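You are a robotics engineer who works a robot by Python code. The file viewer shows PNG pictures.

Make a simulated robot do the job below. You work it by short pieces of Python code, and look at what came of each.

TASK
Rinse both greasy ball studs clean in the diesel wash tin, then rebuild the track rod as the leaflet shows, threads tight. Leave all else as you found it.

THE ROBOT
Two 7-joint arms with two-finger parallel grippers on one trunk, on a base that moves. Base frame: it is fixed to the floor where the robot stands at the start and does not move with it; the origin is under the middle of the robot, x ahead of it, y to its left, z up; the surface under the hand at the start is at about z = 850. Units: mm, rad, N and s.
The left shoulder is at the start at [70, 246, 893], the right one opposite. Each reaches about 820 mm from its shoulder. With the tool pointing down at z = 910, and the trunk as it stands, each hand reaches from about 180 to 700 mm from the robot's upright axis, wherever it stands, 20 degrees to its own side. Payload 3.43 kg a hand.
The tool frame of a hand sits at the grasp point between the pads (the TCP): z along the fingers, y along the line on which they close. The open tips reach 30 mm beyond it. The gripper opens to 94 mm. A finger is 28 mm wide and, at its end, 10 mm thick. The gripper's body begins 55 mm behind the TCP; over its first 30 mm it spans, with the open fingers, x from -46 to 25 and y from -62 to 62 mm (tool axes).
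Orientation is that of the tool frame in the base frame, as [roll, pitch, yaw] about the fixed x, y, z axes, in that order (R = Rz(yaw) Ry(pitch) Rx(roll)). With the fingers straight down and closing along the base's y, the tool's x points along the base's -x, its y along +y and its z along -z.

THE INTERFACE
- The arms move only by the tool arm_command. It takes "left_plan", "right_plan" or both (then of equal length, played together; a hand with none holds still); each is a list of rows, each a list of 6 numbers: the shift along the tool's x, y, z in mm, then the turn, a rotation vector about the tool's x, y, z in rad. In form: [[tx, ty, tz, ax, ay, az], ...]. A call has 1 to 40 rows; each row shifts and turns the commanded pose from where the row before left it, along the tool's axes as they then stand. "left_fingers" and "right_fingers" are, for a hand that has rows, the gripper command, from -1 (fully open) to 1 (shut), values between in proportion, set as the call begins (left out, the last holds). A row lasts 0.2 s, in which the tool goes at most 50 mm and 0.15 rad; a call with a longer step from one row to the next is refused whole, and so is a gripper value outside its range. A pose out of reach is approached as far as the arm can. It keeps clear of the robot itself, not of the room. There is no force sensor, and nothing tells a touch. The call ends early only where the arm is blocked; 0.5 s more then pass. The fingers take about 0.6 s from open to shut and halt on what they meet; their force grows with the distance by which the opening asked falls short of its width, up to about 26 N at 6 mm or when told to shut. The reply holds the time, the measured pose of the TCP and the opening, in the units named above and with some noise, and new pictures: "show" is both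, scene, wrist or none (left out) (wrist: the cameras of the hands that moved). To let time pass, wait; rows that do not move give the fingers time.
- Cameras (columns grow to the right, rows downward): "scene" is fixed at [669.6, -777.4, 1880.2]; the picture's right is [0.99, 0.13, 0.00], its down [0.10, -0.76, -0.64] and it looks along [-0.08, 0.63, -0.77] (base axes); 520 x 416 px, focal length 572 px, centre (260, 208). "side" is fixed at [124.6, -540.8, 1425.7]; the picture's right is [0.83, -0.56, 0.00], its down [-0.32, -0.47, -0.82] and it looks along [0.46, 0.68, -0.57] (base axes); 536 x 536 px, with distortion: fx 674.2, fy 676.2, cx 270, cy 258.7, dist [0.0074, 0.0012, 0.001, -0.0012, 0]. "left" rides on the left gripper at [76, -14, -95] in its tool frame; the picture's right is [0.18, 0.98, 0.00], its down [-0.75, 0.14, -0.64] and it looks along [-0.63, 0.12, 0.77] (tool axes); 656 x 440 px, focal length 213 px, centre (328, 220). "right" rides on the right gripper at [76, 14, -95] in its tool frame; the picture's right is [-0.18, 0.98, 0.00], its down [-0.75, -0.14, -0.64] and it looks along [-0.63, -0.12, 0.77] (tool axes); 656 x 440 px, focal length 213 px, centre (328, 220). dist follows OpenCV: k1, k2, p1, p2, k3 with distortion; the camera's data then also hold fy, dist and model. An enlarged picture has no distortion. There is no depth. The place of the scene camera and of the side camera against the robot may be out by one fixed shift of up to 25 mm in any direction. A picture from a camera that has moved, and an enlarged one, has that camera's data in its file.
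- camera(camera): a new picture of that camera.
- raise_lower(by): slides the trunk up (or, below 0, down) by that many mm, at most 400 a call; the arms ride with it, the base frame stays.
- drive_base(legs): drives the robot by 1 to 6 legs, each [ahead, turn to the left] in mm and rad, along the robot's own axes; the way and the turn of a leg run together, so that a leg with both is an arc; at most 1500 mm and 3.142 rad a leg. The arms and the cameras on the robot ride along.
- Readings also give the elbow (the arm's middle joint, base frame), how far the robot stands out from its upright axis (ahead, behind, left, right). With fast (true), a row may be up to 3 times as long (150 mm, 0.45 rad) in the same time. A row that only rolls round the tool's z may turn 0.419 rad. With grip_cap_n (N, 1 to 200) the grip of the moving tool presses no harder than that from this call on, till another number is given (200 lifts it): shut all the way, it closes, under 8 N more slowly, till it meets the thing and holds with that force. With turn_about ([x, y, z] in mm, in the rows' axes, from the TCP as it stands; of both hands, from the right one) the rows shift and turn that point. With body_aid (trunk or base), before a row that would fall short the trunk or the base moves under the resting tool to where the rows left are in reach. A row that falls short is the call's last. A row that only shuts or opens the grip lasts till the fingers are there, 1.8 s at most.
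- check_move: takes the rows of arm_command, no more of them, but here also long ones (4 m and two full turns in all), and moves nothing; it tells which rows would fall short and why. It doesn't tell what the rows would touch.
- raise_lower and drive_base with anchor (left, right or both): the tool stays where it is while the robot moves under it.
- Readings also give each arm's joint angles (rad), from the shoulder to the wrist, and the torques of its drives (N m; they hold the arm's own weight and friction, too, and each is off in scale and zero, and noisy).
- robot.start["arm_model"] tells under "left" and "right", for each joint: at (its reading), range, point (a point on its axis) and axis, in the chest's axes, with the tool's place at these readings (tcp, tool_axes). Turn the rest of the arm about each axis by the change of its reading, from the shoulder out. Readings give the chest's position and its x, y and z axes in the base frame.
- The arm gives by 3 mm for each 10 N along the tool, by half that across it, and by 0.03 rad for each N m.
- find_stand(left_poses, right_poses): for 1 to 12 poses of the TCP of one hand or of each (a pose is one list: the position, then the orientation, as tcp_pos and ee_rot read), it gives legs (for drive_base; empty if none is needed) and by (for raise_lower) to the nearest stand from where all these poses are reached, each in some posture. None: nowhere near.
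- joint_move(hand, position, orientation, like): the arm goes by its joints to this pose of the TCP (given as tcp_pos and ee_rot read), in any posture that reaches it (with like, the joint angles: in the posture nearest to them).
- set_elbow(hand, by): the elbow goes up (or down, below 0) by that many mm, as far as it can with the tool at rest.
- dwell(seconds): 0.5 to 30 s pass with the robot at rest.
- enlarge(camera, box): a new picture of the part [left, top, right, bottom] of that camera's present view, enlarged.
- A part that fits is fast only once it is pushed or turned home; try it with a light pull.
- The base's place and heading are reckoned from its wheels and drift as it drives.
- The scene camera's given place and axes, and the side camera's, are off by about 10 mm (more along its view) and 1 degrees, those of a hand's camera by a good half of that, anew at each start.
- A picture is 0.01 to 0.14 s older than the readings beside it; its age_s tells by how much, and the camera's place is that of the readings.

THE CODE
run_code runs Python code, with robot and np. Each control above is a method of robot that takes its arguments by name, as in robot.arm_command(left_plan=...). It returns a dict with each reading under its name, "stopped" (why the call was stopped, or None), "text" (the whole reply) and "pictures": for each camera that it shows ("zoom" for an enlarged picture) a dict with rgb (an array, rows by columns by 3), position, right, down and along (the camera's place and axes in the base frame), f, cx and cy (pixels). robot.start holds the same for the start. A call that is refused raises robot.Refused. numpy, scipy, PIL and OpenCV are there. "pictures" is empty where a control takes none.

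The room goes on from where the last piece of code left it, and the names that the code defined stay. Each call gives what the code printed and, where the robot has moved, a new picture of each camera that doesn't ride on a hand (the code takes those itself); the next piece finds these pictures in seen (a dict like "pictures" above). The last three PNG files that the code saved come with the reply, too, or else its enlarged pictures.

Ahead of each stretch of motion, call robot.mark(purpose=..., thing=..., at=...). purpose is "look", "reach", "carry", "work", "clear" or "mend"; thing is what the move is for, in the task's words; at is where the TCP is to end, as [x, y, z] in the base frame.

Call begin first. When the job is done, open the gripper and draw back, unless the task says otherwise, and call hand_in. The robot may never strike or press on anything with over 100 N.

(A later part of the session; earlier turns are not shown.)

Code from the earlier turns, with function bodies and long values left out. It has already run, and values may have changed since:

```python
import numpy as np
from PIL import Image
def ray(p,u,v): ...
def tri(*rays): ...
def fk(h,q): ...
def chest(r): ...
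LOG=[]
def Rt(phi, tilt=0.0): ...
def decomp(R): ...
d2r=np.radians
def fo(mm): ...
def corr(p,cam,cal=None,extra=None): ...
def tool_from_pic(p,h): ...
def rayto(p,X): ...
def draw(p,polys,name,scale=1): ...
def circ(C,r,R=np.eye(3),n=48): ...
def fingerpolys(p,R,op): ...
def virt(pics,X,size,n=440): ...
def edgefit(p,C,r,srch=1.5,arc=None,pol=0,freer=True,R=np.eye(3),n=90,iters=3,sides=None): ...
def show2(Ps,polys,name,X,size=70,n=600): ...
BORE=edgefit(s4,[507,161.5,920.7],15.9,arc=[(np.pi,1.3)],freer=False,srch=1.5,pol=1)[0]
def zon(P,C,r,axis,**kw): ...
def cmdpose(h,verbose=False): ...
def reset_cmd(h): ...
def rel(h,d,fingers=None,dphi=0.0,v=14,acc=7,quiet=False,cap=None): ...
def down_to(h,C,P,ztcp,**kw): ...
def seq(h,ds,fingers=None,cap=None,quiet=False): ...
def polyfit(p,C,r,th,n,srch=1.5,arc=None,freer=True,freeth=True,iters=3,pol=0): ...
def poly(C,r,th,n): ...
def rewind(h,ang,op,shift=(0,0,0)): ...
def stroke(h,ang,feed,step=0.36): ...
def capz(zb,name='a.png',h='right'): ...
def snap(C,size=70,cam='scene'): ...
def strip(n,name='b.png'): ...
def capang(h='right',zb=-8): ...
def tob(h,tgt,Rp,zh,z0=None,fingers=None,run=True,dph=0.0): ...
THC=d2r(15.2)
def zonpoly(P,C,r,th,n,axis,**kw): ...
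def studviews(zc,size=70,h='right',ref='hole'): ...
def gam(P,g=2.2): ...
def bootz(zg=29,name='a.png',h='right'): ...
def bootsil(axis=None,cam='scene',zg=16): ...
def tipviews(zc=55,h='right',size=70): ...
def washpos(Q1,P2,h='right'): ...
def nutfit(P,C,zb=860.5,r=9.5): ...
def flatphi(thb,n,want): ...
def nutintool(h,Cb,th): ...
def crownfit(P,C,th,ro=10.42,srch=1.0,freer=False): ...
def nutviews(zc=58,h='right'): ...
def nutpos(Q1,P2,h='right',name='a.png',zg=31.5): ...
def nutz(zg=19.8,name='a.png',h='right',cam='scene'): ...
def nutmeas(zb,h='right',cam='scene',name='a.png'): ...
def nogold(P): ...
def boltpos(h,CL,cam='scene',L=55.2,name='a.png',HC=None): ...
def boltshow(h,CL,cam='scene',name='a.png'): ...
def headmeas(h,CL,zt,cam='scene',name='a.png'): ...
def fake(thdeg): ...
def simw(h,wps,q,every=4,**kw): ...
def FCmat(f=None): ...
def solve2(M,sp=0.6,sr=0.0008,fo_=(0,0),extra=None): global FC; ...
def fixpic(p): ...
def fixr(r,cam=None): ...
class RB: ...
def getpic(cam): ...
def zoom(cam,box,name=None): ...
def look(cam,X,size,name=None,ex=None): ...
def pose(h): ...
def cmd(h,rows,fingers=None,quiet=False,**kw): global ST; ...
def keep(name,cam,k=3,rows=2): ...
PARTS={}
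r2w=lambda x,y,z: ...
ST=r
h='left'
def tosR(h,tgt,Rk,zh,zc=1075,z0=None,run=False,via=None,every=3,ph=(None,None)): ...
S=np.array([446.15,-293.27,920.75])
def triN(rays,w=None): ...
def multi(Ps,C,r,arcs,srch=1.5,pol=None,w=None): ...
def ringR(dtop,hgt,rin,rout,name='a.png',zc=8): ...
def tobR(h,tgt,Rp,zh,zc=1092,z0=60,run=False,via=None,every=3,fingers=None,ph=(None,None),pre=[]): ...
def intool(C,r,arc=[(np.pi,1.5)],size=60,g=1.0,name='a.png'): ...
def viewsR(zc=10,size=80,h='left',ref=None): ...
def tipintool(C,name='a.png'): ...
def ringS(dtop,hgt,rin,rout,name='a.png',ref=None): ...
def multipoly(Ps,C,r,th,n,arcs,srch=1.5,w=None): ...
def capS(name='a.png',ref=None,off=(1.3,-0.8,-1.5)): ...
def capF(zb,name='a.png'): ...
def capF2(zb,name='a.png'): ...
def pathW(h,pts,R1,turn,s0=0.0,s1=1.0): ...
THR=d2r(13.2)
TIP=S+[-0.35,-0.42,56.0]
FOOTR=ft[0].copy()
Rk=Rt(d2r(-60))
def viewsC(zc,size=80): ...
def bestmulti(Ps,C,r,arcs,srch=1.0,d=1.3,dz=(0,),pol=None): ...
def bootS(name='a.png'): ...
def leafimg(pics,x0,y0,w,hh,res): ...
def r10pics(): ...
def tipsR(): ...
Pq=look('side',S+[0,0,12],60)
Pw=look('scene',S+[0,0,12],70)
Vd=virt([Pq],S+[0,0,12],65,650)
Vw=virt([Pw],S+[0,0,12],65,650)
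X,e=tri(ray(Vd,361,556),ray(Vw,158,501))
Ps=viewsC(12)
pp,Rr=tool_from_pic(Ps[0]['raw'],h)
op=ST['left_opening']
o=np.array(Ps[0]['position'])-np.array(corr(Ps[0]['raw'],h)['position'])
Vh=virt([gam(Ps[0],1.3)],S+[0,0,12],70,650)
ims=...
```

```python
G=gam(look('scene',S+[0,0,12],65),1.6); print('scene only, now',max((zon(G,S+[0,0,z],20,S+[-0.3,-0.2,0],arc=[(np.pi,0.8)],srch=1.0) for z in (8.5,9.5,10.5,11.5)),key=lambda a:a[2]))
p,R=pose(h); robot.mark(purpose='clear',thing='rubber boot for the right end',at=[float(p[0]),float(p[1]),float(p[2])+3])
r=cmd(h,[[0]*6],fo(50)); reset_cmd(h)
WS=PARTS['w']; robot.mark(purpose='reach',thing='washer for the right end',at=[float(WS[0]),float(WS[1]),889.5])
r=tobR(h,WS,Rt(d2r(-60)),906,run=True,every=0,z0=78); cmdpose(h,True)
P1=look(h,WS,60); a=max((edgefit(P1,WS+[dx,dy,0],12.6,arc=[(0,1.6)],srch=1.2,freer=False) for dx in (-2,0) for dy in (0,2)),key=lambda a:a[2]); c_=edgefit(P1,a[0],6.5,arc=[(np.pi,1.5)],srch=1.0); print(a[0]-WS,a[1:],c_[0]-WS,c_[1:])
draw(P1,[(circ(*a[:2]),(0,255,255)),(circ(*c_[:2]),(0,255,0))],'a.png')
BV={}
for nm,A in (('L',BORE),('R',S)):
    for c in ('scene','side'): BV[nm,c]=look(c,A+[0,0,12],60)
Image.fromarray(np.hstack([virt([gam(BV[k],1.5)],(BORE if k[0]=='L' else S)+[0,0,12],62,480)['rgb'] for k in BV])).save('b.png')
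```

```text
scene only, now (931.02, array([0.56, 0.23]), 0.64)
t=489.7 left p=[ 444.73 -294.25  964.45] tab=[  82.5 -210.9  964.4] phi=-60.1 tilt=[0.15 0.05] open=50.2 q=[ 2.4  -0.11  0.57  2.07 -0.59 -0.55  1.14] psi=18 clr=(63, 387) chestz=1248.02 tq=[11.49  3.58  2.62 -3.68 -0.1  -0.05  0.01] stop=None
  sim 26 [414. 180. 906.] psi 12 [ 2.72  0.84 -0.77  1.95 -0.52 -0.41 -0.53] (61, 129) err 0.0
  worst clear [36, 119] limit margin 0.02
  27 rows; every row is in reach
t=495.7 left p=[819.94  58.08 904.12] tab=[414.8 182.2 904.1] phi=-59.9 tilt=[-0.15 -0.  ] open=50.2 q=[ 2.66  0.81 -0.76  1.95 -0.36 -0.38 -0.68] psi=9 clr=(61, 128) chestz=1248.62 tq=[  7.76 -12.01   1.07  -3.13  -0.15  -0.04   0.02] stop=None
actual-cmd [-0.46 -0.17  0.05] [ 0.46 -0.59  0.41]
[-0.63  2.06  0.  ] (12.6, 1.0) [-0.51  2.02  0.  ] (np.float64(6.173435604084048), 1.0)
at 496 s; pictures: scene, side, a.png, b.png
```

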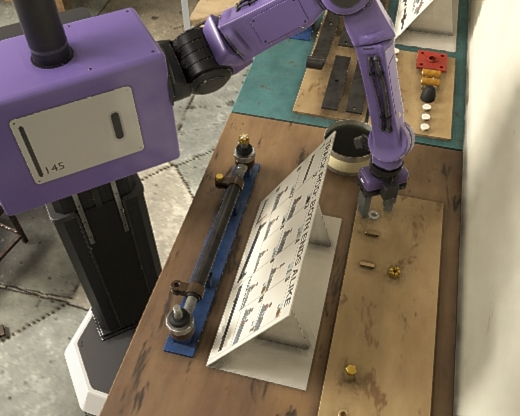

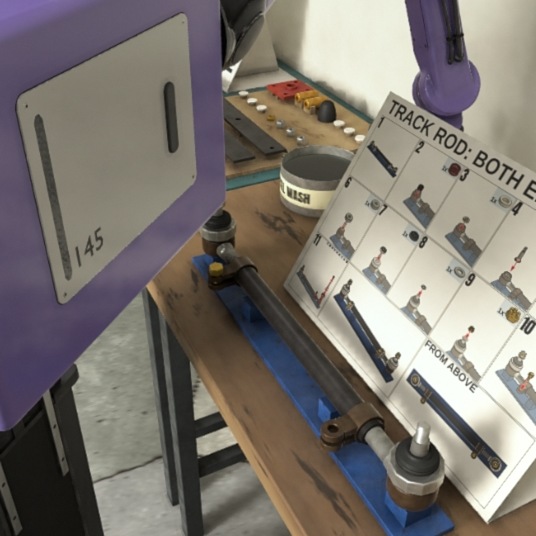

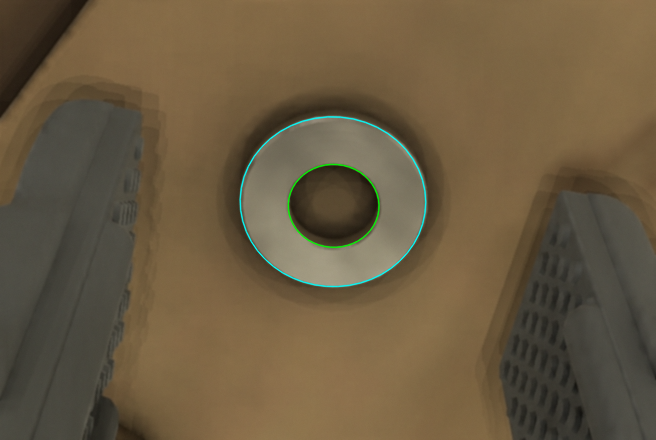

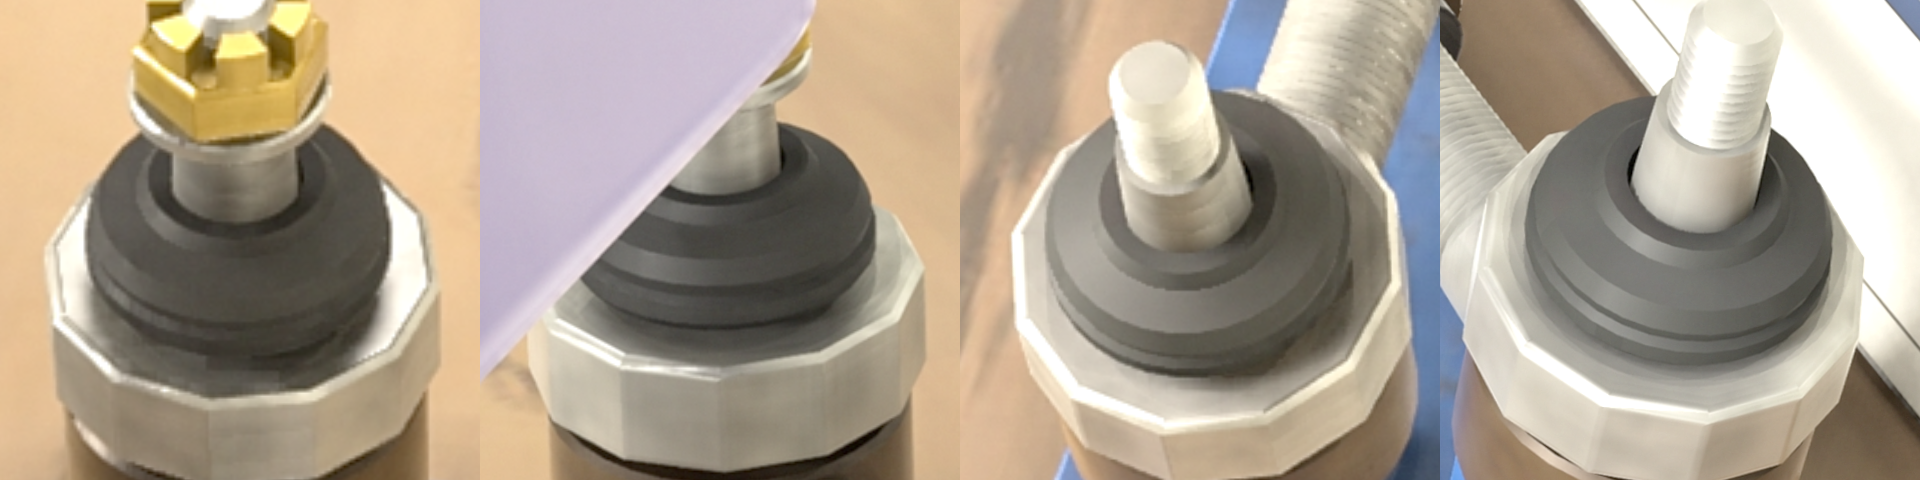

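```python
def avgpic(cam,X,size,n=4):
    Ps=[look(cam,X,size) for i in range(n)]; P=dict(Ps[0]); P['rgb']=np.mean([q['rgb'] for q in Ps],0).round().astype(np.uint8); return P
for nm,A in (('L',BORE),('R',S)):
    for c in ('scene','side'): BV[nm,c]=avgpic(c,A+[0,0,10],60)
out={}
for nm,A,th in (('R',S,THR),('L',BORE,THC)):
    Ps=[gam(BV[nm,c],1.2) for c in ('scene','side')]
    cb=multipoly(Ps,A+[0,0,-7.9],24.8,th,12,[[(np.pi,1.2)]]*2,1.0)
    hl=multi(Ps,A+[0,0,22.6],8.46,[[(np.pi,1.2)],[(np.pi,1.0)]],1.2,pol=[-1,-1])
    print(nm,'cap',cb[0]-A,cb[1:],'hole-cap',hl[0]-cb[0],hl[1:])
    out[nm]=(cb[0],hl[0],Ps)
# profile from the right boot
cR,hR,PsR=out['R']; cL,hL,PsL=out['L']; Ax=np.r_[cR[:2],0]
for r0,z0,arc,pol in ((18.2,17.8,[(0.9,0.5),(-0.9,0.5)],1),(19.9,10.2,[(np.pi,1.0)],1),(11.3,22.6,[(np.pi,1.0)],0),(19.7,13.3,[(np.pi,1.0)],0)):
    for it in range(3):
        f=[edgefit(P,np.r_[cR[:2],S[2]+z0],r0,arc=arc,srch=0.9,freer=False,pol=pol) for P in PsR]; X,e=triN([rayto(P,x[0]) for P,x in zip(PsR,f)]); z0=X[2]-S[2]
    g=[edgefit(P,X-cR+cL,r0,arc=arc,srch=0.9,freer=False,pol=pol) for P in PsL]; Y,e2=triN([rayto(P,x[0]) for P,x in zip(PsL,g)])
    print(r0,'R',X-cR,e,[round(x[2],2) for x in f],'L',Y-cL,e2,[round(x[2],2) for x in g],'per view shift',[np.round(x[0]-(X-cR+cL),2) for x in g])
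prof=[(19.9,10.2),(18.2,17.8),(8.46,hR[2]-S[2]),(11.3,hR[2]-S[2])]
ims=[]
for c0,Ps in ((cR,PsR),(cL,PsL)):
    for P in Ps: ims.append(draw(virt([gam(P,1.3)],c0+[0,0,20],58,490),[(circ(c0+[0,0,z+7.95],r),(255,0,255)) for r,z in prof],'tmp.jpg'))
Image.fromarray(np.hstack(ims)).save('a.png')
```

```text
R cap [ 0.09  0.13 -7.99] ([0.09, 0.09], [0.93, 0.89]) hole-cap [-0.18 -0.45 32.17] ([0.07, 0.07], [0.65, 0.79])
L cap [ 0.18 -0.52 -7.1 ] ([0.14, 0.14], [0.76, 0.74]) hole-cap [-0.35 -0.34 31.34] ([0.18, 0.18], [0.82, 0.89])
18.2 R [-0.07  0.43 27.07] [0.1, 0.1] [0.32, 0.43] L [-0.34 -0.22 27.06] [0.37, 0.37] [0.61, 0.61] per view shift [array([-0.12, -1.17,  0.  ]), array([-0.17, -0.04,  0.  ])]
19.9 R [-0.14  0.14 18.92] [0.02, 0.02] [0.57, 0.61] L [ 0.33  0.28 17.65] [0.03, 0.03] [0.61, 0.79] per view shift [array([ 0.67, -1.16,  0.  ]), array([-0.56, -1.62,  0.  ])]
11.3 R [-0.26 -0.01 31.56] [0.11, 0.11] [0.93, 0.93] L [-0.32 -0.27 31.43] [0.13, 0.13] [0.89, 0.79] per view shift [array([ 0.02, -0.57,  0.  ]), array([-0.13, -0.22,  0.  ])]
19.7 R [ 0.1  -0.24 20.61] [0.62, 0.62] [0.68, 1.0] L [-0.36 -0.41 21.34] [0.18, 0.18] [0.64, 0.64] per view shift [array([-0.5 ,  0.32,  0.  ]), array([0.19, 1.18, 0.  ])]
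at 496 s; pictures: a.png
```

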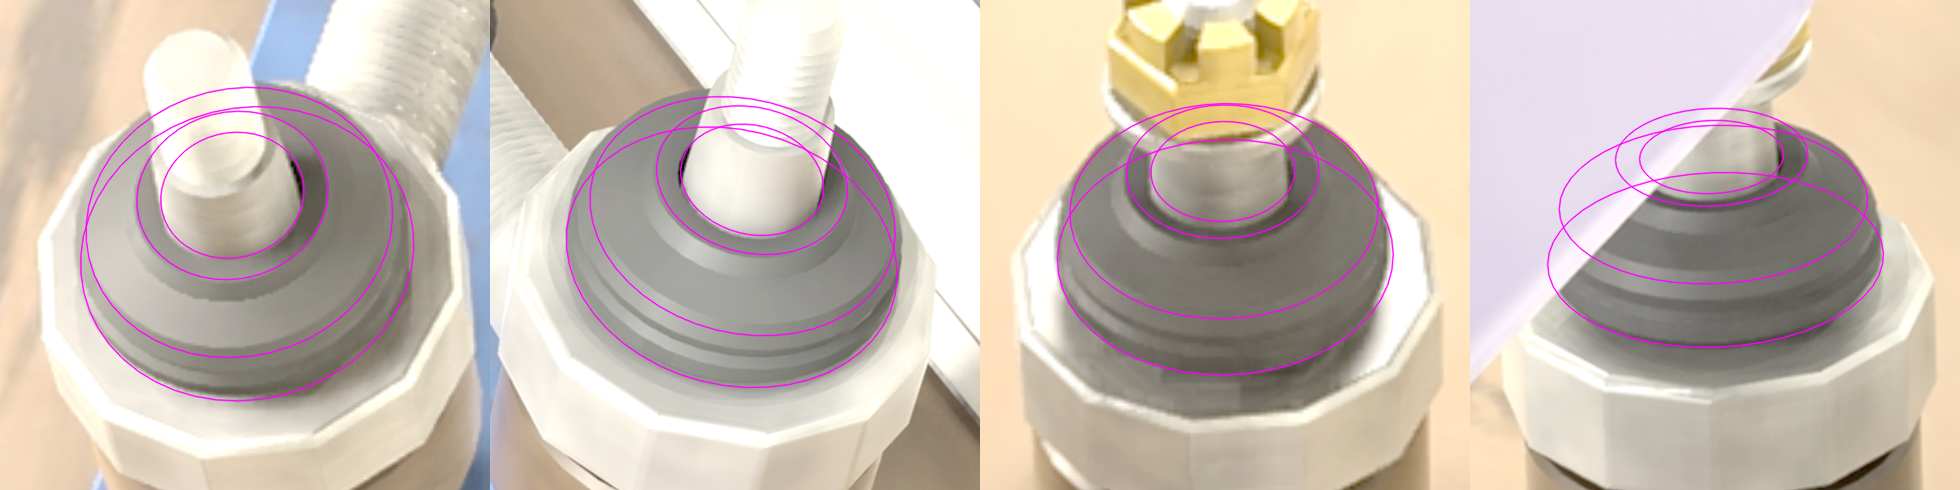

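```python
def force(hh,r,base):
    q=np.array(r[hh+'_joint angles']); c,Rc=chest(r); p,R,P,A=fk(hh,q); pt=p+R@[0,0,25]
    J=np.array([np.cross(A[i],pt-P[i])/1000 for i in range(7)])@Rc.T; Jr=A@Rc.T
    d=np.array(r[hh+'_joint torques'])-base; sd=np.array([0.55,0.5,0.35,0.35,0.07,0.08,0.05])
    M=np.vstack([np.c_[J,Jr]/sd[:,None],np.c_[np.zeros((3,3)),np.eye(3)/0.12]]); y=np.r_[d/sd,0,0,0]
    x=np.linalg.lstsq(M,y,rcond=None)[0]; cov=np.linalg.inv(M.T@M); return np.round(x[:3],1),np.round(np.sqrt(np.diag(cov))[:3],1),round(float(np.linalg.norm(M@x-y)),1)
b0=np.mean([LOG[i][3]['right_joint torques'] for i in (70,74,75,79,65)],0); print(b0)
for i in range(70,80): print(i,force('right',LOG[i][3],b0))
L=[l for l in LOG if l[0]=='left' and 477<l[3]['t']<490]
fr=[l for l in L if l[3]['t'] in (489.7,) or 484<l[3]['t']<486.5]; b1=np.mean([l[3]['left_joint torques'] for l in fr],0); print(len(fr),b1)
for l in L: print(l[3]['t'],force('left',l[3],b1))
```

```text
[12.95  4.68  2.75 -3.31  0.02 -0.02 -0.05]
70 (array([ 0.3,  0.5, -0.1]), array([0.6, 0.6, 1.4]), 1.3)
71 (array([-2.4, -1.6, -2. ]), array([0.6, 0.6, 1.5]), 1.4)
72 (array([ -2.9,   0.2, -18.6]), array([0.6, 0.6, 1.5]), 1.3)
73 (array([-0.8, -2.5,  2.3]), array([0.6, 0.6, 1.5]), 2.3)
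74 (array([ 0.8,  0.2, -0.4]), array([0.6, 0.6, 1.4]), 1.1)
75 (array([ 0.5, -0.5,  0.9]), array([0.6, 0.6, 1.4]), 1.1)
76 (array([ -3.3,   2.3, -23.1]), array([0.6, 0.6, 1.4]), 0.8)
77 (array([ -1.5,   4.4, -28.7]), array([0.6, 0.6, 1.4]), 2.9)
78 (array([-1.5,  0.7, -3. ]), array([0.6, 0.6, 1.4]), 1.7)
79 (array([ 0.3, -0.2, -1.3]), array([0.6, 0.6, 1.5]), 2.3)
3 [11.7   3.62  2.43 -4.21 -0.21 -0.06 -0.  ]
477.9 (array([1.7, 0.8, 1.4]), array([0.6, 0.6, 1.5]), 5.3)
479.9 (array([-2.2, -0.4, -4.6]), array([0.6, 0.7, 1.5]), 1.8)
480.7 (array([ -2.9,  -3.5, -24. ]), array([0.6, 0.7, 1.5]), 1.3)
481.3 (array([-1.2, -0.4, -1.1]), array([0.6, 0.7, 1.5]), 1.6)
482.2 (array([ 0.7, -0. ,  1.4]), array([0.6, 0.7, 1.5]), 2.5)
483.7 (array([-1.1,  1. ,  2.7]), array([0.6, 0.7, 1.4]), 2.4)
484.6 (array([-0.8,  0.2,  0.4]), array([0.6, 0.7, 1.4]), 1.1)
485.8 (array([ 1.5, -1. , -0.3]), array([0.6, 0.7, 1.5]), 1.1)
486.9 (array([ 0.1, -2.4, -2.3]), array([0.6, 0.7, 1.5]), 1.2)
487.9 (array([ -4.6,  -0.3, -17.7]), array([0.6, 0.7, 1.5]), 1.4)
488.7 (array([-2.1, -0.1, 11.3]), array([0.6, 0.7, 1.5]), 1.1)
489.7 (array([-0.7,  0.8, -0.1]), array([0.6, 0.7, 1.5]), 0.5)
at 496 s; pictures: none, as the robot has not moved
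```

```python
b2=np.array(ST['left_joint torques']); C=(a[0]+c_[0])/2
r=down_to(h,C,P1,889.3,fingers=fo(38)); print(force(h,r,b2)); v=intool(C,6.2); cmdpose(h,True)
```

```text
move [ -0.8    0.32 -14.87]
t=496.7 left p=[817.94  58.04 889.92] tab=[412.8 182.  889.9] phi=-59.9 tilt=[-0.03 -0.  ] open=38.2 q=[ 2.6   0.83 -0.73  1.93 -0.38 -0.34 -0.67] psi=8 clr=(58, 130) chestz=1248.62 tq=[  7.39 -11.14   1.03  -3.2   -0.15  -0.06  -0.01] stop=None
(array([ 0.3, -0. , -2.4]), array([0.6, 0.6, 1.6]), 1.1)
in tool [ 0.19  0.46 25.89] 1.0 tcp [817.59  58.15 889.47]
actual-cmd [-0.96 -0.07 -0.12] [ 0.4  -0.44 -0.29]
at 497 s; pictures: scene, side, a.png
```

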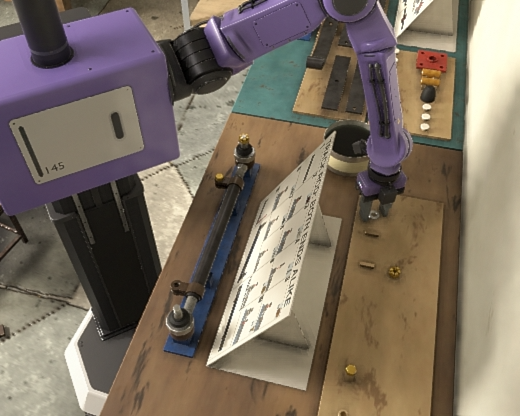

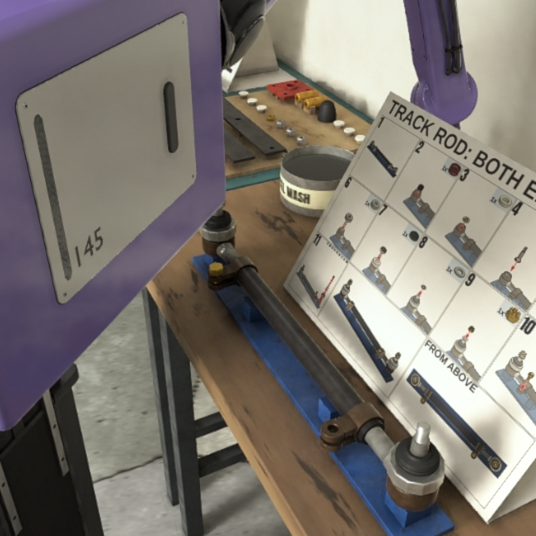

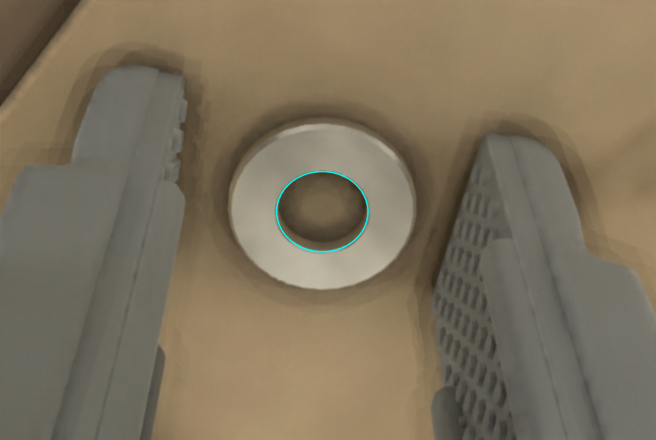

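```python
r=cmd(h,[[0]*6],1); v=intool(C,6.2,name='b.png')
if 23<r['left_opening']<26.5:
    robot.mark(purpose='carry',thing='washer for the right end',at=[float(S[0]),float(S[1]),989])
    r=tosR(h,TIP+[-1.6,1.0,0],Rk,TIP[2]+39,zc=1094,z0=70,run=True,every=0)
    def washS(name='a.png',dz=27.5):
        p,R=pose(h); P1=look(h,TIP-[0,0,5],65); f=max((edgefit(P1,FOOTR+[dx,dy,0],5.95,arc=[(np.pi,1.1)],srch=0.9,freer=False,pol=-1) for dx in(-2.4,-1.2,0) for dy in (0,1.2,2.4)),key=lambda a:a[2]); print('foot fit',f[0]-FOOTR,round(f[2],2))
        Ps=viewsC(p[2]-S[2]-30,65); C=p+R@[0,-0.3,dz]+[1.4,-1.1,0]
        hl=bestmulti(Ps[:2],C,6.2,[[(np.pi,1.4)]]*2); ou=multi(Ps[:2],hl[0],12.6,[[(0,1.0)],[(np.pi,0.9)]],0.8)
        print('hole',hl[0]-TIP,hl[1:],'outer',ou[0]-TIP,ou[1:],'tcp',p-TIP,'cmd',cmdpose(h)[0]-TIP)
        show2(Ps,[(circ(TIP,4.55),(0,255,0)),(circ(FOOTR,5.95),(0,255,0)),(circ(hl[0],6.2),(0,255,255)),(circ(hl[0],12.6),(255,0,255))],name,hl[0]-[0,0,5],55,600); return hl[0]-TIP
    w_=washS()
```

```text
t=497.2 left p=[817.79  56.54 889.22] tab=[412.8 180.5 889.2] phi=-59.9 tilt=[-0.03 -0.  ] open=24.4 q=[ 2.6   0.83 -0.73  1.93 -0.38 -0.34 -0.67] psi=8 clr=(57, 130) chestz=1248.62 tq=[  7.06 -11.53   1.43  -3.09  -0.12  -0.15   0.01] stop=None
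in tool [-0.03 -0.35 25.69] 1.0 tcp [817.48  57.23 889.1 ]
  sim 25 [  82. -209. 1016.] psi -6 [ 2.74 -0.36  0.5   2.12  0.35 -0.59  0.41] (91, 461) err 0.0
  worst clear [37, 123] limit margin 0.04
  26 rows; every row is in reach
t=503.2 left p=[ 441.69 -292.45 1016.44] tab=[  79.3 -209.5 1016.4] phi=-59.9 tilt=[-0.03 -0.12] open=24.4 q=[ 2.65 -0.2   0.56  2.12 -0.06 -0.59  0.74] psi=6 clr=(93, 445) chestz=1248.72 tq=[ 9.91  4.48  0.53 -4.56 -0.1  -0.05  0.  ] stop=None
foot fit [-1.9  -0.19  0.  ] 1.0
ref fit [-2.19 -0.09  0.  ] 0.74
hole [-2.24 -0.69 10.84] ([0.1, 0.1], [0.93, 0.9]) outer [-2.34 -0.63 11.64] ([0.1, 0.1], [0.5, 0.76]) tcp [-4.33  1.09 39.05] cmd [-2.15  1.02 39.29]
at 503 s; pictures: scene, side, b.png, a.png
```

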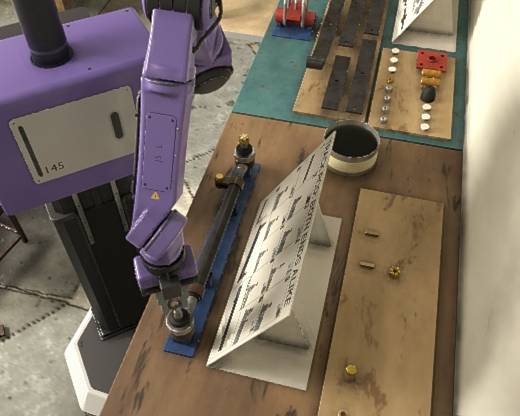

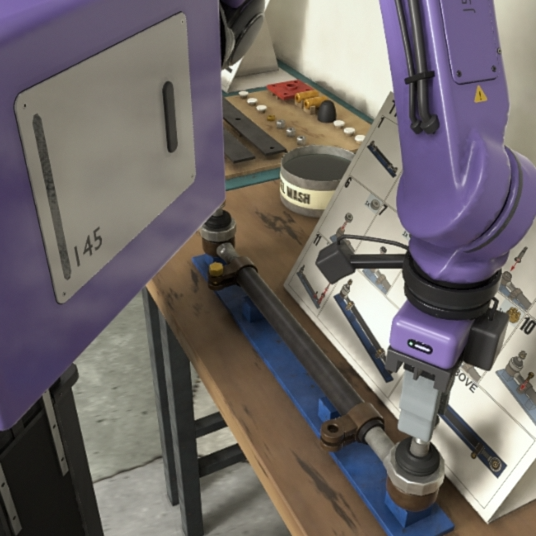

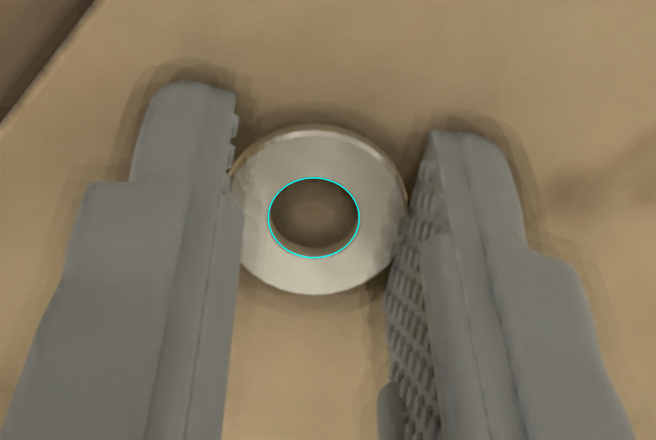

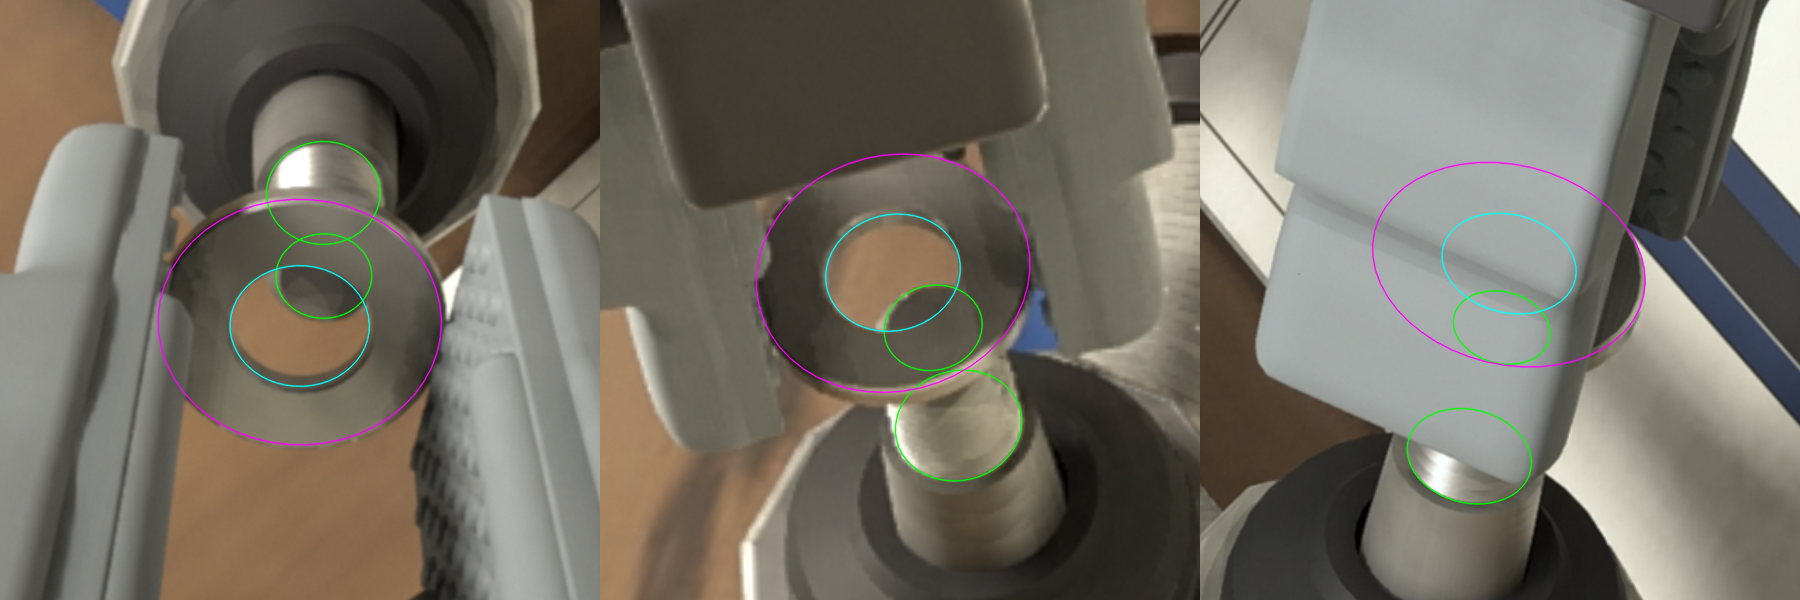

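```python
r=rel(h,[2.2,0.7,-6.0],v=5,acc=4); w_=washS(dz=28)
```

```text
t=504.0 left p=[ 445.61 -291.97 1008.94] tab=[  83.2 -208.5 1008.9] phi=-59.9 tilt=[-0.03 -0.  ] open=24.4 q=[ 2.63 -0.21  0.54  2.12 -0.07 -0.57  0.73] psi=6 clr=(87, 443) chestz=1248.72 tq=[10.06  4.13  0.68 -4.5  -0.19 -0.04 -0.05] stop=None
foot fit [-0.56  0.81  0.  ] 1.0
ref fit [-0.77  0.85  0.  ] 0.82
hole [0.69 0.66 4.85] ([0.28, 0.28], [0.95, 0.78]) outer [0.68 0.69 5.38] ([0.16, 0.16], [0.61, 0.76]) tcp [-0.62  2.23 32.28] cmd [ 0.05  1.68 33.09]
at 504 s; pictures: scene, side, a.png
```

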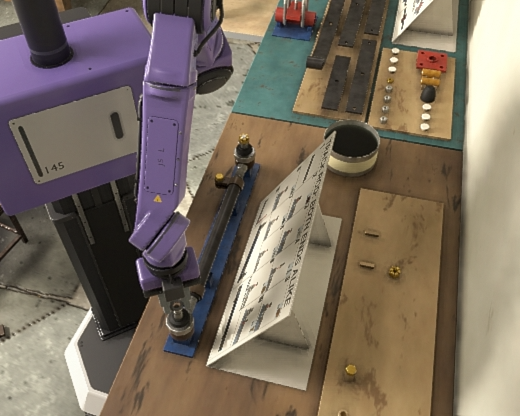

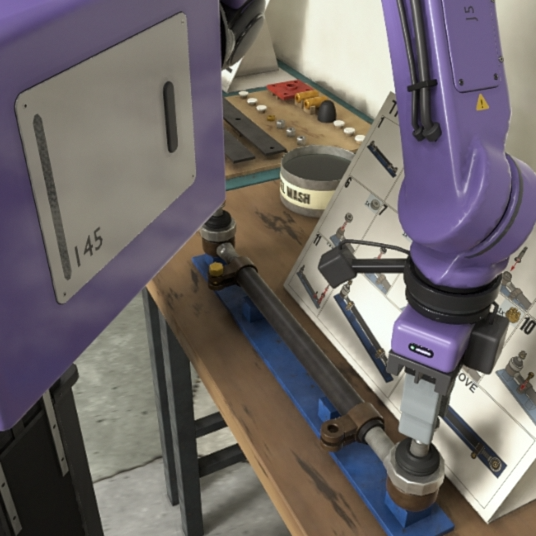

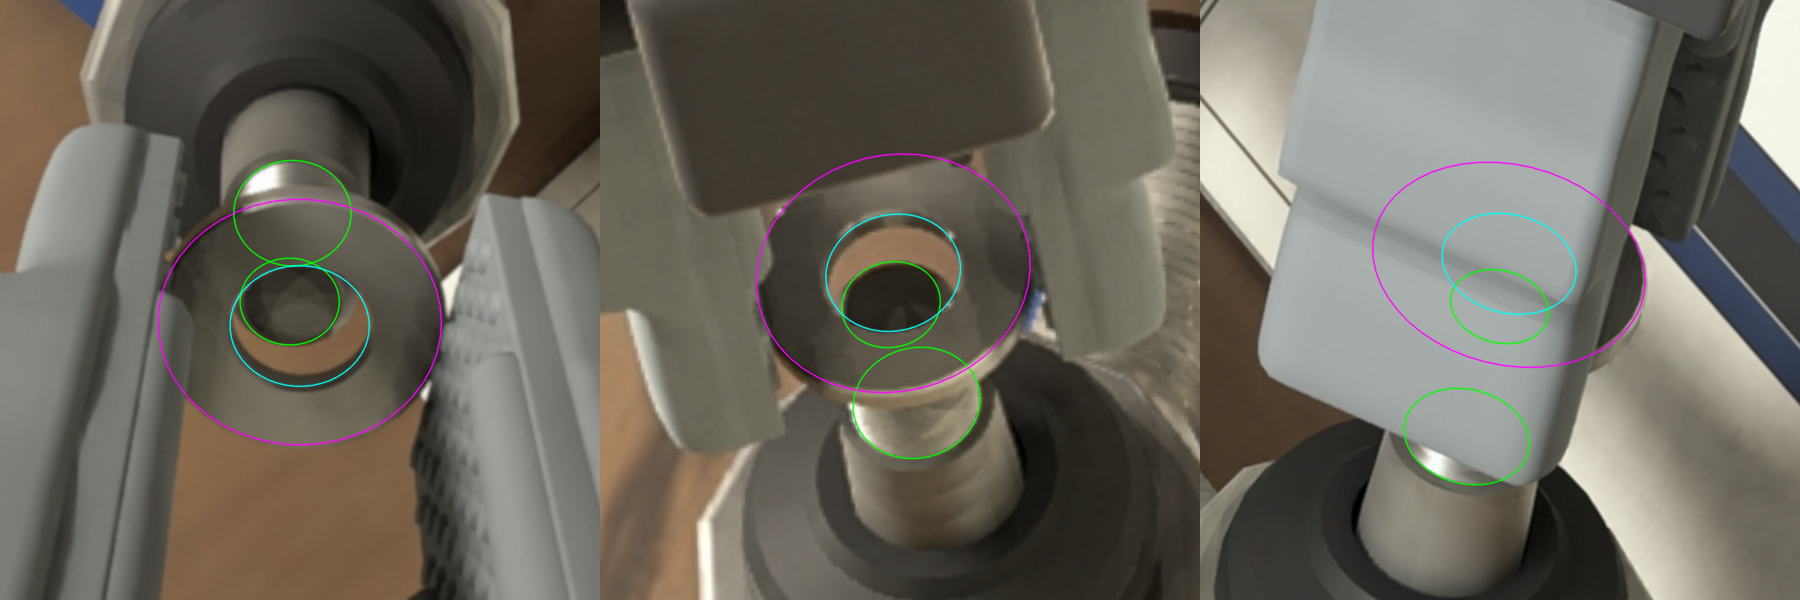

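```python
b2=np.array(ST['left_joint torques']); r=seq(h,[[-0.55,-0.55,-1.2],[0,0,-2],[0,0,-2.5],[0,0,-3]]); print(force(h,r,b2)); w_=washS(dz=28)
```

```text
t=505.2 left p=[ 443.61 -291.71 1001.74] tab=[  81.1 -208.5 1001.7] phi=-59.9 tilt=[-0.15 -0.12] open=24.4 q=[ 2.61 -0.22  0.54  2.12 -0.07 -0.54  0.73] psi=5 clr=(84, 444) chestz=1248.72 tq=[ 9.81  4.22  0.73 -4.44 -0.03 -0.32  0.06] stop=None
(array([-0.3,  1.5,  2.1]), array([0.6, 0.7, 1.4]), 1.7)
foot fit [-1.27  2.96  0.  ] 0.65
ref fit [-1.49  0.84  0.  ] 0.78
hole [-0.15  0.77 -3.23] ([0.24, 0.24], [0.97, 0.72]) outer [-0.08  0.7  -3.04] ([0.06, 0.06], [0.82, 0.8]) tcp [-1.8   2.34 24.33] cmd [-0.75  1.27 24.61]
at 505 s; pictures: scene, side, a.png
```

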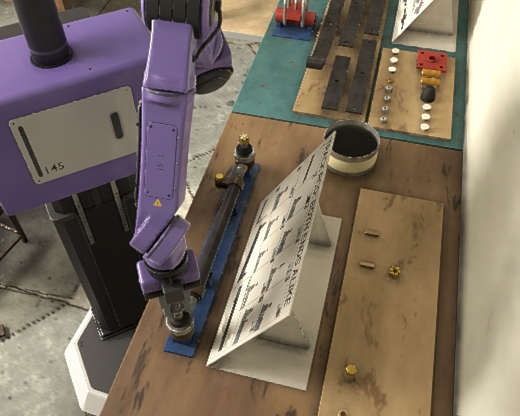

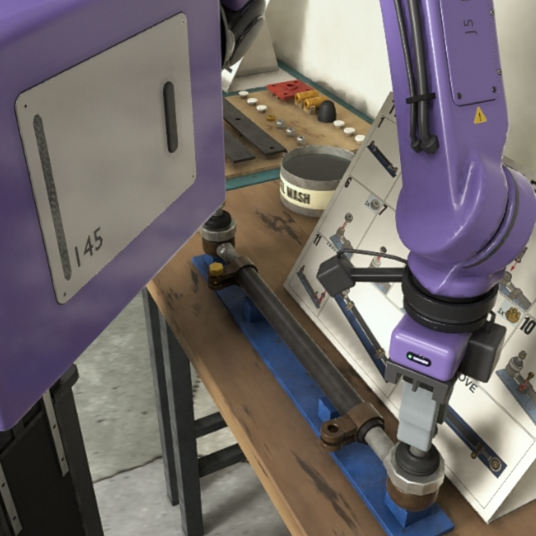

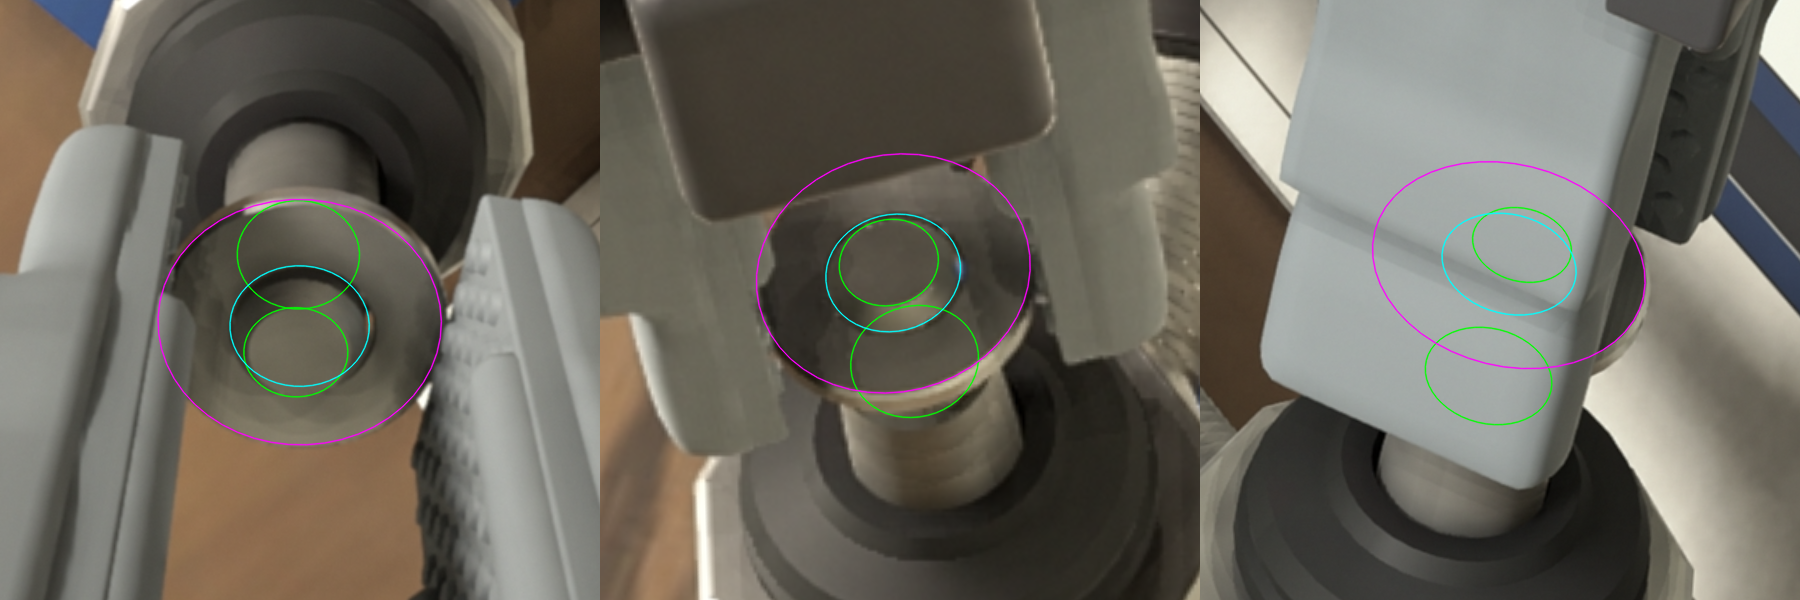

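```python
r=seq(h,[[0.1,-0.5,-2.5],[0,0,-5],[0,0,-3.5],[0,0,-2]]); print(force(h,r,b2)); w_=washS(dz=28)
```

```text
t=506.2 left p=[ 444.5  -292.04  988.34] tab=[  82.1 -208.7  988.3] phi=-59.9 tilt=[-0.03 -0.12] open=24.4 q=[ 2.57 -0.25  0.52  2.1  -0.08 -0.51  0.72] psi=5 clr=(77, 444) chestz=1248.82 tq=[ 9.82  3.68  0.71 -3.37 -0.12 -0.03  0.01] stop=None
(array([-0.3,  0.7, -2.3]), array([0.6, 0.7, 1.5]), 1.9)
foot fit [ 0.7  -0.93  0.  ] 0.84
ref fit [-1.49  1.04  0.  ] 0.83
hole [  0.7   -0.54 -15.35] ([0.08, 0.08], [0.72, 0.95]) outer [  0.68  -0.22 -14.69] ([0.26, 0.26], [0.68, 0.84]) tcp [-1.28  1.73 12.05] cmd [-0.73  0.88 11.62]
at 506 s; pictures: scene, side, a.png
```

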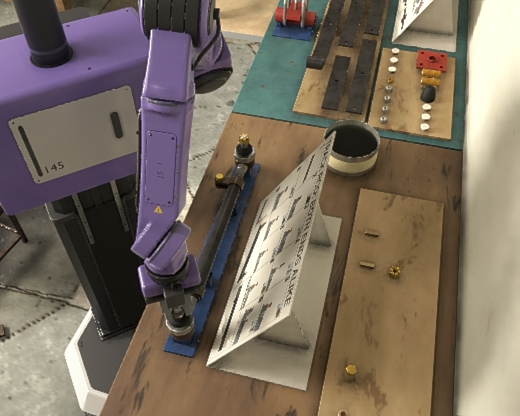

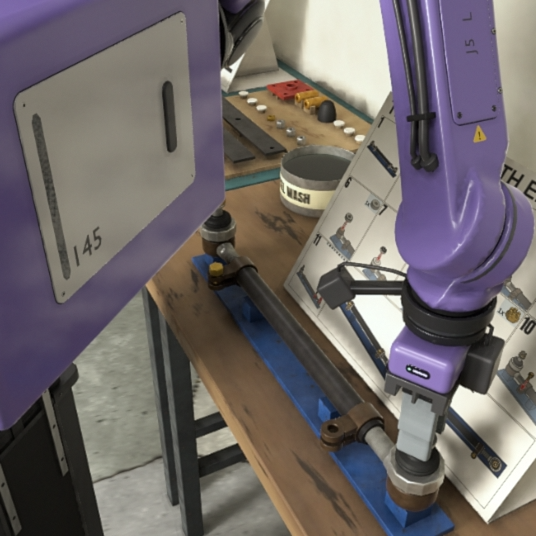

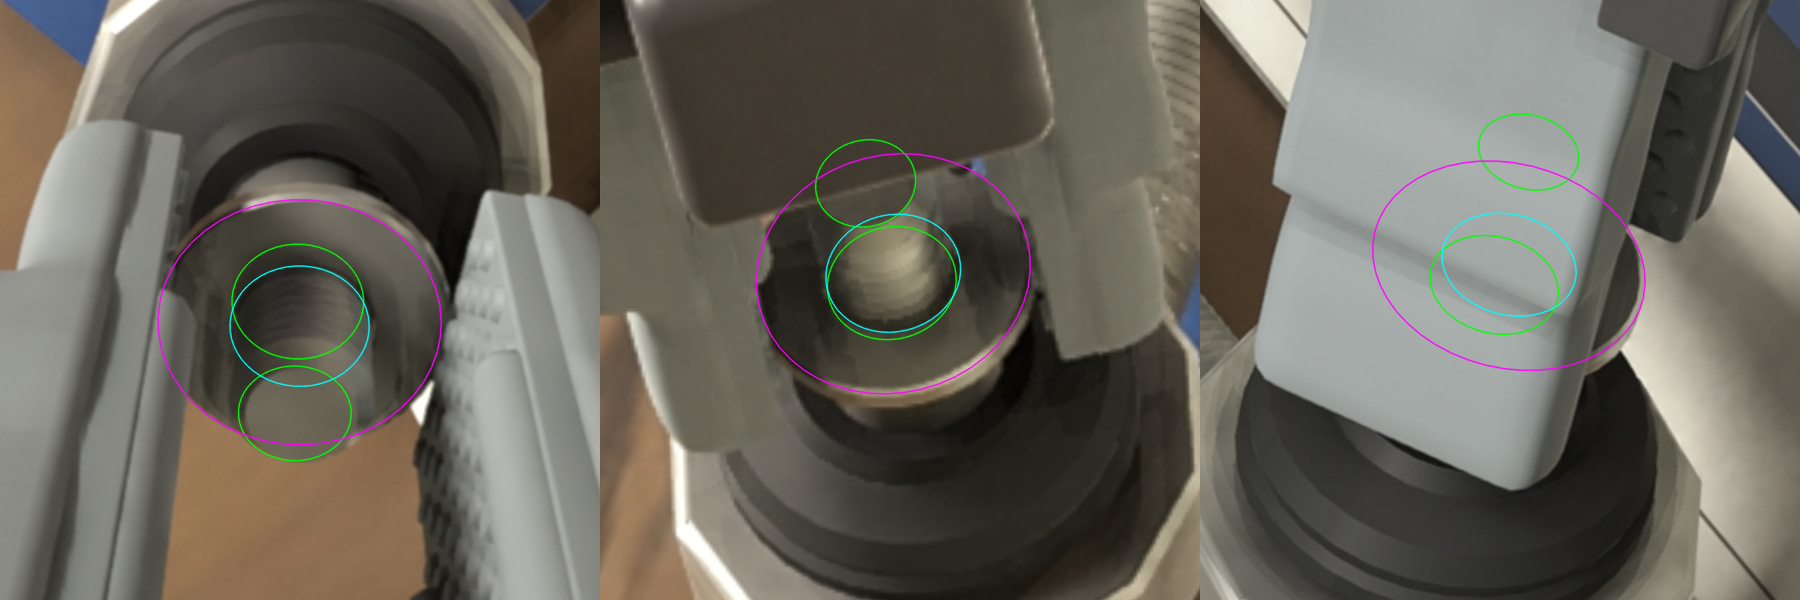

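```python
NT=np.array([858.5,-99,860.9]); P=gam(look('scene',NT+[0,0,6],50),1.2)
a=max((polyfit(P,NT+[dx,dy,0],11.0,th,6,arc=[(np.pi,1.4)],srch=1.2,freer=False) for th in np.radians([0,15,30,45]) for dx in (-1,1) for dy in (-1,1)),key=lambda a:a[3]); NT=a[0].copy(); TN=a[2]; print(a,np.degrees(TN)%60)
cf=crownfit(P,NT+[0,0,12.7],TN); print(cf); show2([P],[(poly(NT,11,TN,6),(0,255,255)),(circ(cf[0],10.42),(255,0,255))],'c.png',NT+[0,0,6],45,450)
ph=flatphi(TN,6,-45); print(ph); assert a[3]>0.7
p,R=pose(h); robot.mark(purpose='clear',thing='washer for the right end',at=[float(p[0]),float(p[1]),float(p[2])])
r=cmd(h,[[0]*6],fo(37))
robot.mark(purpose='reach',thing='castle nut for the right end',at=[float(NT[0]),float(NT[1]),890.5])
r=tobR(h,NT,Rt(d2r(ph)),915,run=True,every=0,z0=55); cmdpose(h,True)
Pf=[gam(look(c,TIP-[0,0,12],60),1.0) for c in ('scene','side')]
wo=multi(Pf,TIP+[0,0,-15.2],12.6,[[(0.9,0.5),(-0.9,0.5)]]*2,1.2); wh_=multi(Pf,wo[0],6.2,[[(np.pi,1.2)]]*2,1.0); tp=multi(Pf,TIP,4.55,[None,None],1.0); print('washer',wo[0],wo[0]-TIP,wo[1:],wh_[0]-TIP,wh_[1:],'tip',tp[0]-TIP,tp[1:])
show2(Pf,[(circ(wo[0],12.6),(255,0,255)),(circ(tp[0],4.55),(0,255,0))],'b.png',TIP-[0,0,12],60,600)
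v=nutintool(h,NT,TN)
```

```text
(array([860.19, -99.06, 860.9 ]), np.float64(11.0), np.float64(-0.1673130609936385), 0.8461538461538461) 50.4136677476496
(array([860.08, -99.03, 873.6 ]), 10.42, 1.0)
-32.98633225235041
t=506.8 left p=[ 443.6  -292.11  985.74] tab=[  81.2 -208.9  985.7] phi=-60.0 tilt=[-0.03 -0.  ] open=36.5 q=[ 2.57 -0.25  0.52  2.1  -0.08 -0.5   0.72] psi=5 clr=(76, 444) chestz=1248.62 tq=[11.31  4.77  0.88 -4.27 -0.02 -0.11  0.03] stop=None
  sim 22 [473.  31. 915.] psi 16 [ 2.34  0.71 -0.25  1.66 -0.36 -0.64  0.22] (105, 78) err 0.0
  worst clear [36, 74] limit margin 0.17
  23 rows; every row is in reach
t=512.1 left p=[860.14 -97.97 916.04] tab=[472.6  31.8 916. ] phi=-33.1 tilt=[-0.27 -0.  ] open=36.5 q=[ 2.34  0.71 -0.26  1.66 -0.34 -0.63  0.2 ] psi=15 clr=(106, 78) chestz=1248.72 tq=[11.92 -7.99  2.12 -4.05 -0.19 -0.06  0.02] stop=None
actual-cmd [0.45 1.7  1.14] [-2.58  1.54  0.24]
washer [ 445.96 -293.98  961.7 ] [  0.16  -0.29 -15.05] ([0.05, 0.05], [0.79, 0.86]) [  0.49  -0.65 -15.13] ([0.06, 0.06], [0.88, 0.59]) tip [ 0.06  0.04 -0.11] ([0.01, 0.01], [0.82, 0.86])
hex in tool [ 0.04 -1.51 55.26] 11.01 0.95 by scale [-0.11 -1.48 55.58] crown [-0.3  -1.5  43.04] 10.4 1.0 [-0.64 -1.44 43.72] angle -3.2
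at 512 s; pictures: scene, side, c.png, b.png, a.png
```

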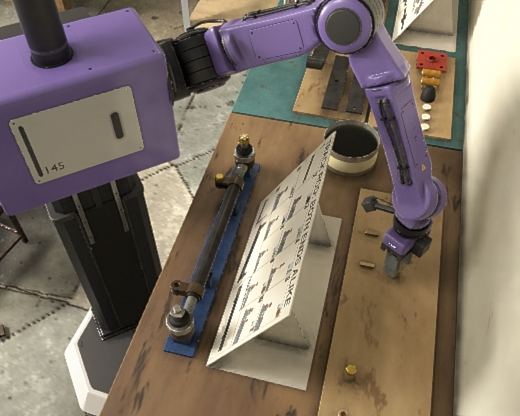

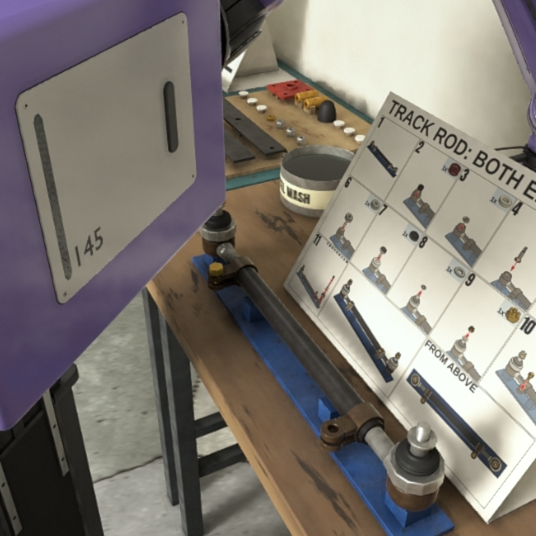

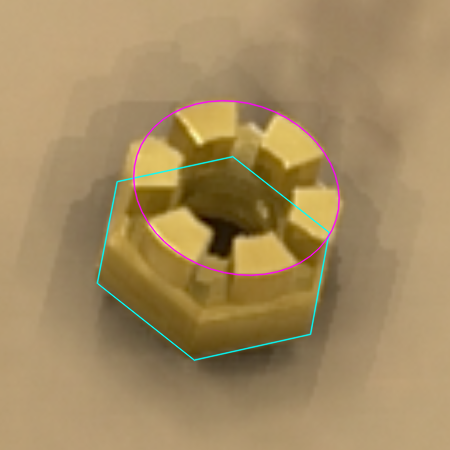

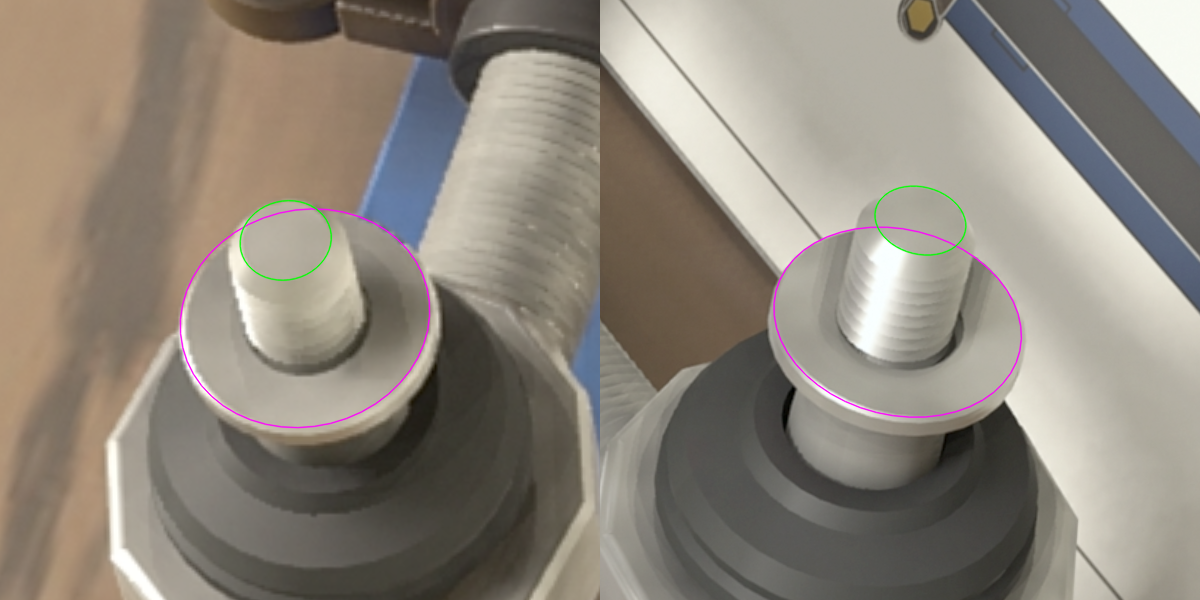

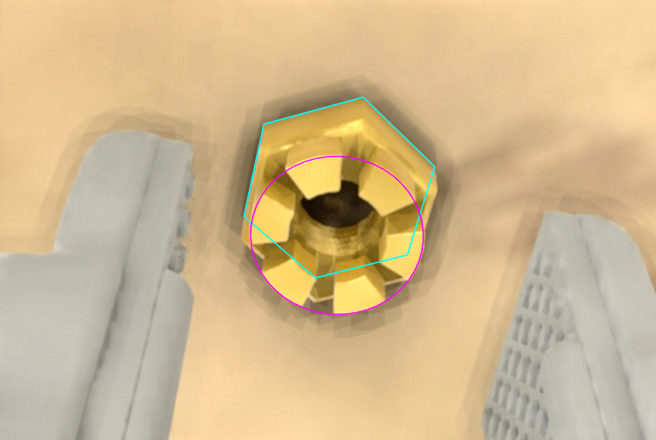

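```python
import inspect
h='left'
p,R=pose(h); print(p, np.degrees(decomp(R)) if 'decomp' in globals() else R)
names=['rel','go','cmd','nutintool','tosR','tobR','stroke','rewind','roll','viewsC','multipoly','multi','bestmulti','polyfit','crownfit','nutmeas','nutpos','nutviews','boltpos','headmeas','boltshow','sim','trial','plan','pathW','force','allow','rep','down_to','seq','triN','shifted','zon','flatphi']
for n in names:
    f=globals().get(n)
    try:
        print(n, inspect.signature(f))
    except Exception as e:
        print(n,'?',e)
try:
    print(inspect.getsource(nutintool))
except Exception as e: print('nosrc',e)
```

```text
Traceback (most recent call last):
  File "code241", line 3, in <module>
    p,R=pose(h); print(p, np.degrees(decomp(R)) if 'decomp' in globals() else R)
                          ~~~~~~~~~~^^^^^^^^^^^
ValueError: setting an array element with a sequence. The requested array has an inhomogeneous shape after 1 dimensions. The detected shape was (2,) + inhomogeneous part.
at 512 s; pictures: none, as the robot has not moved
```

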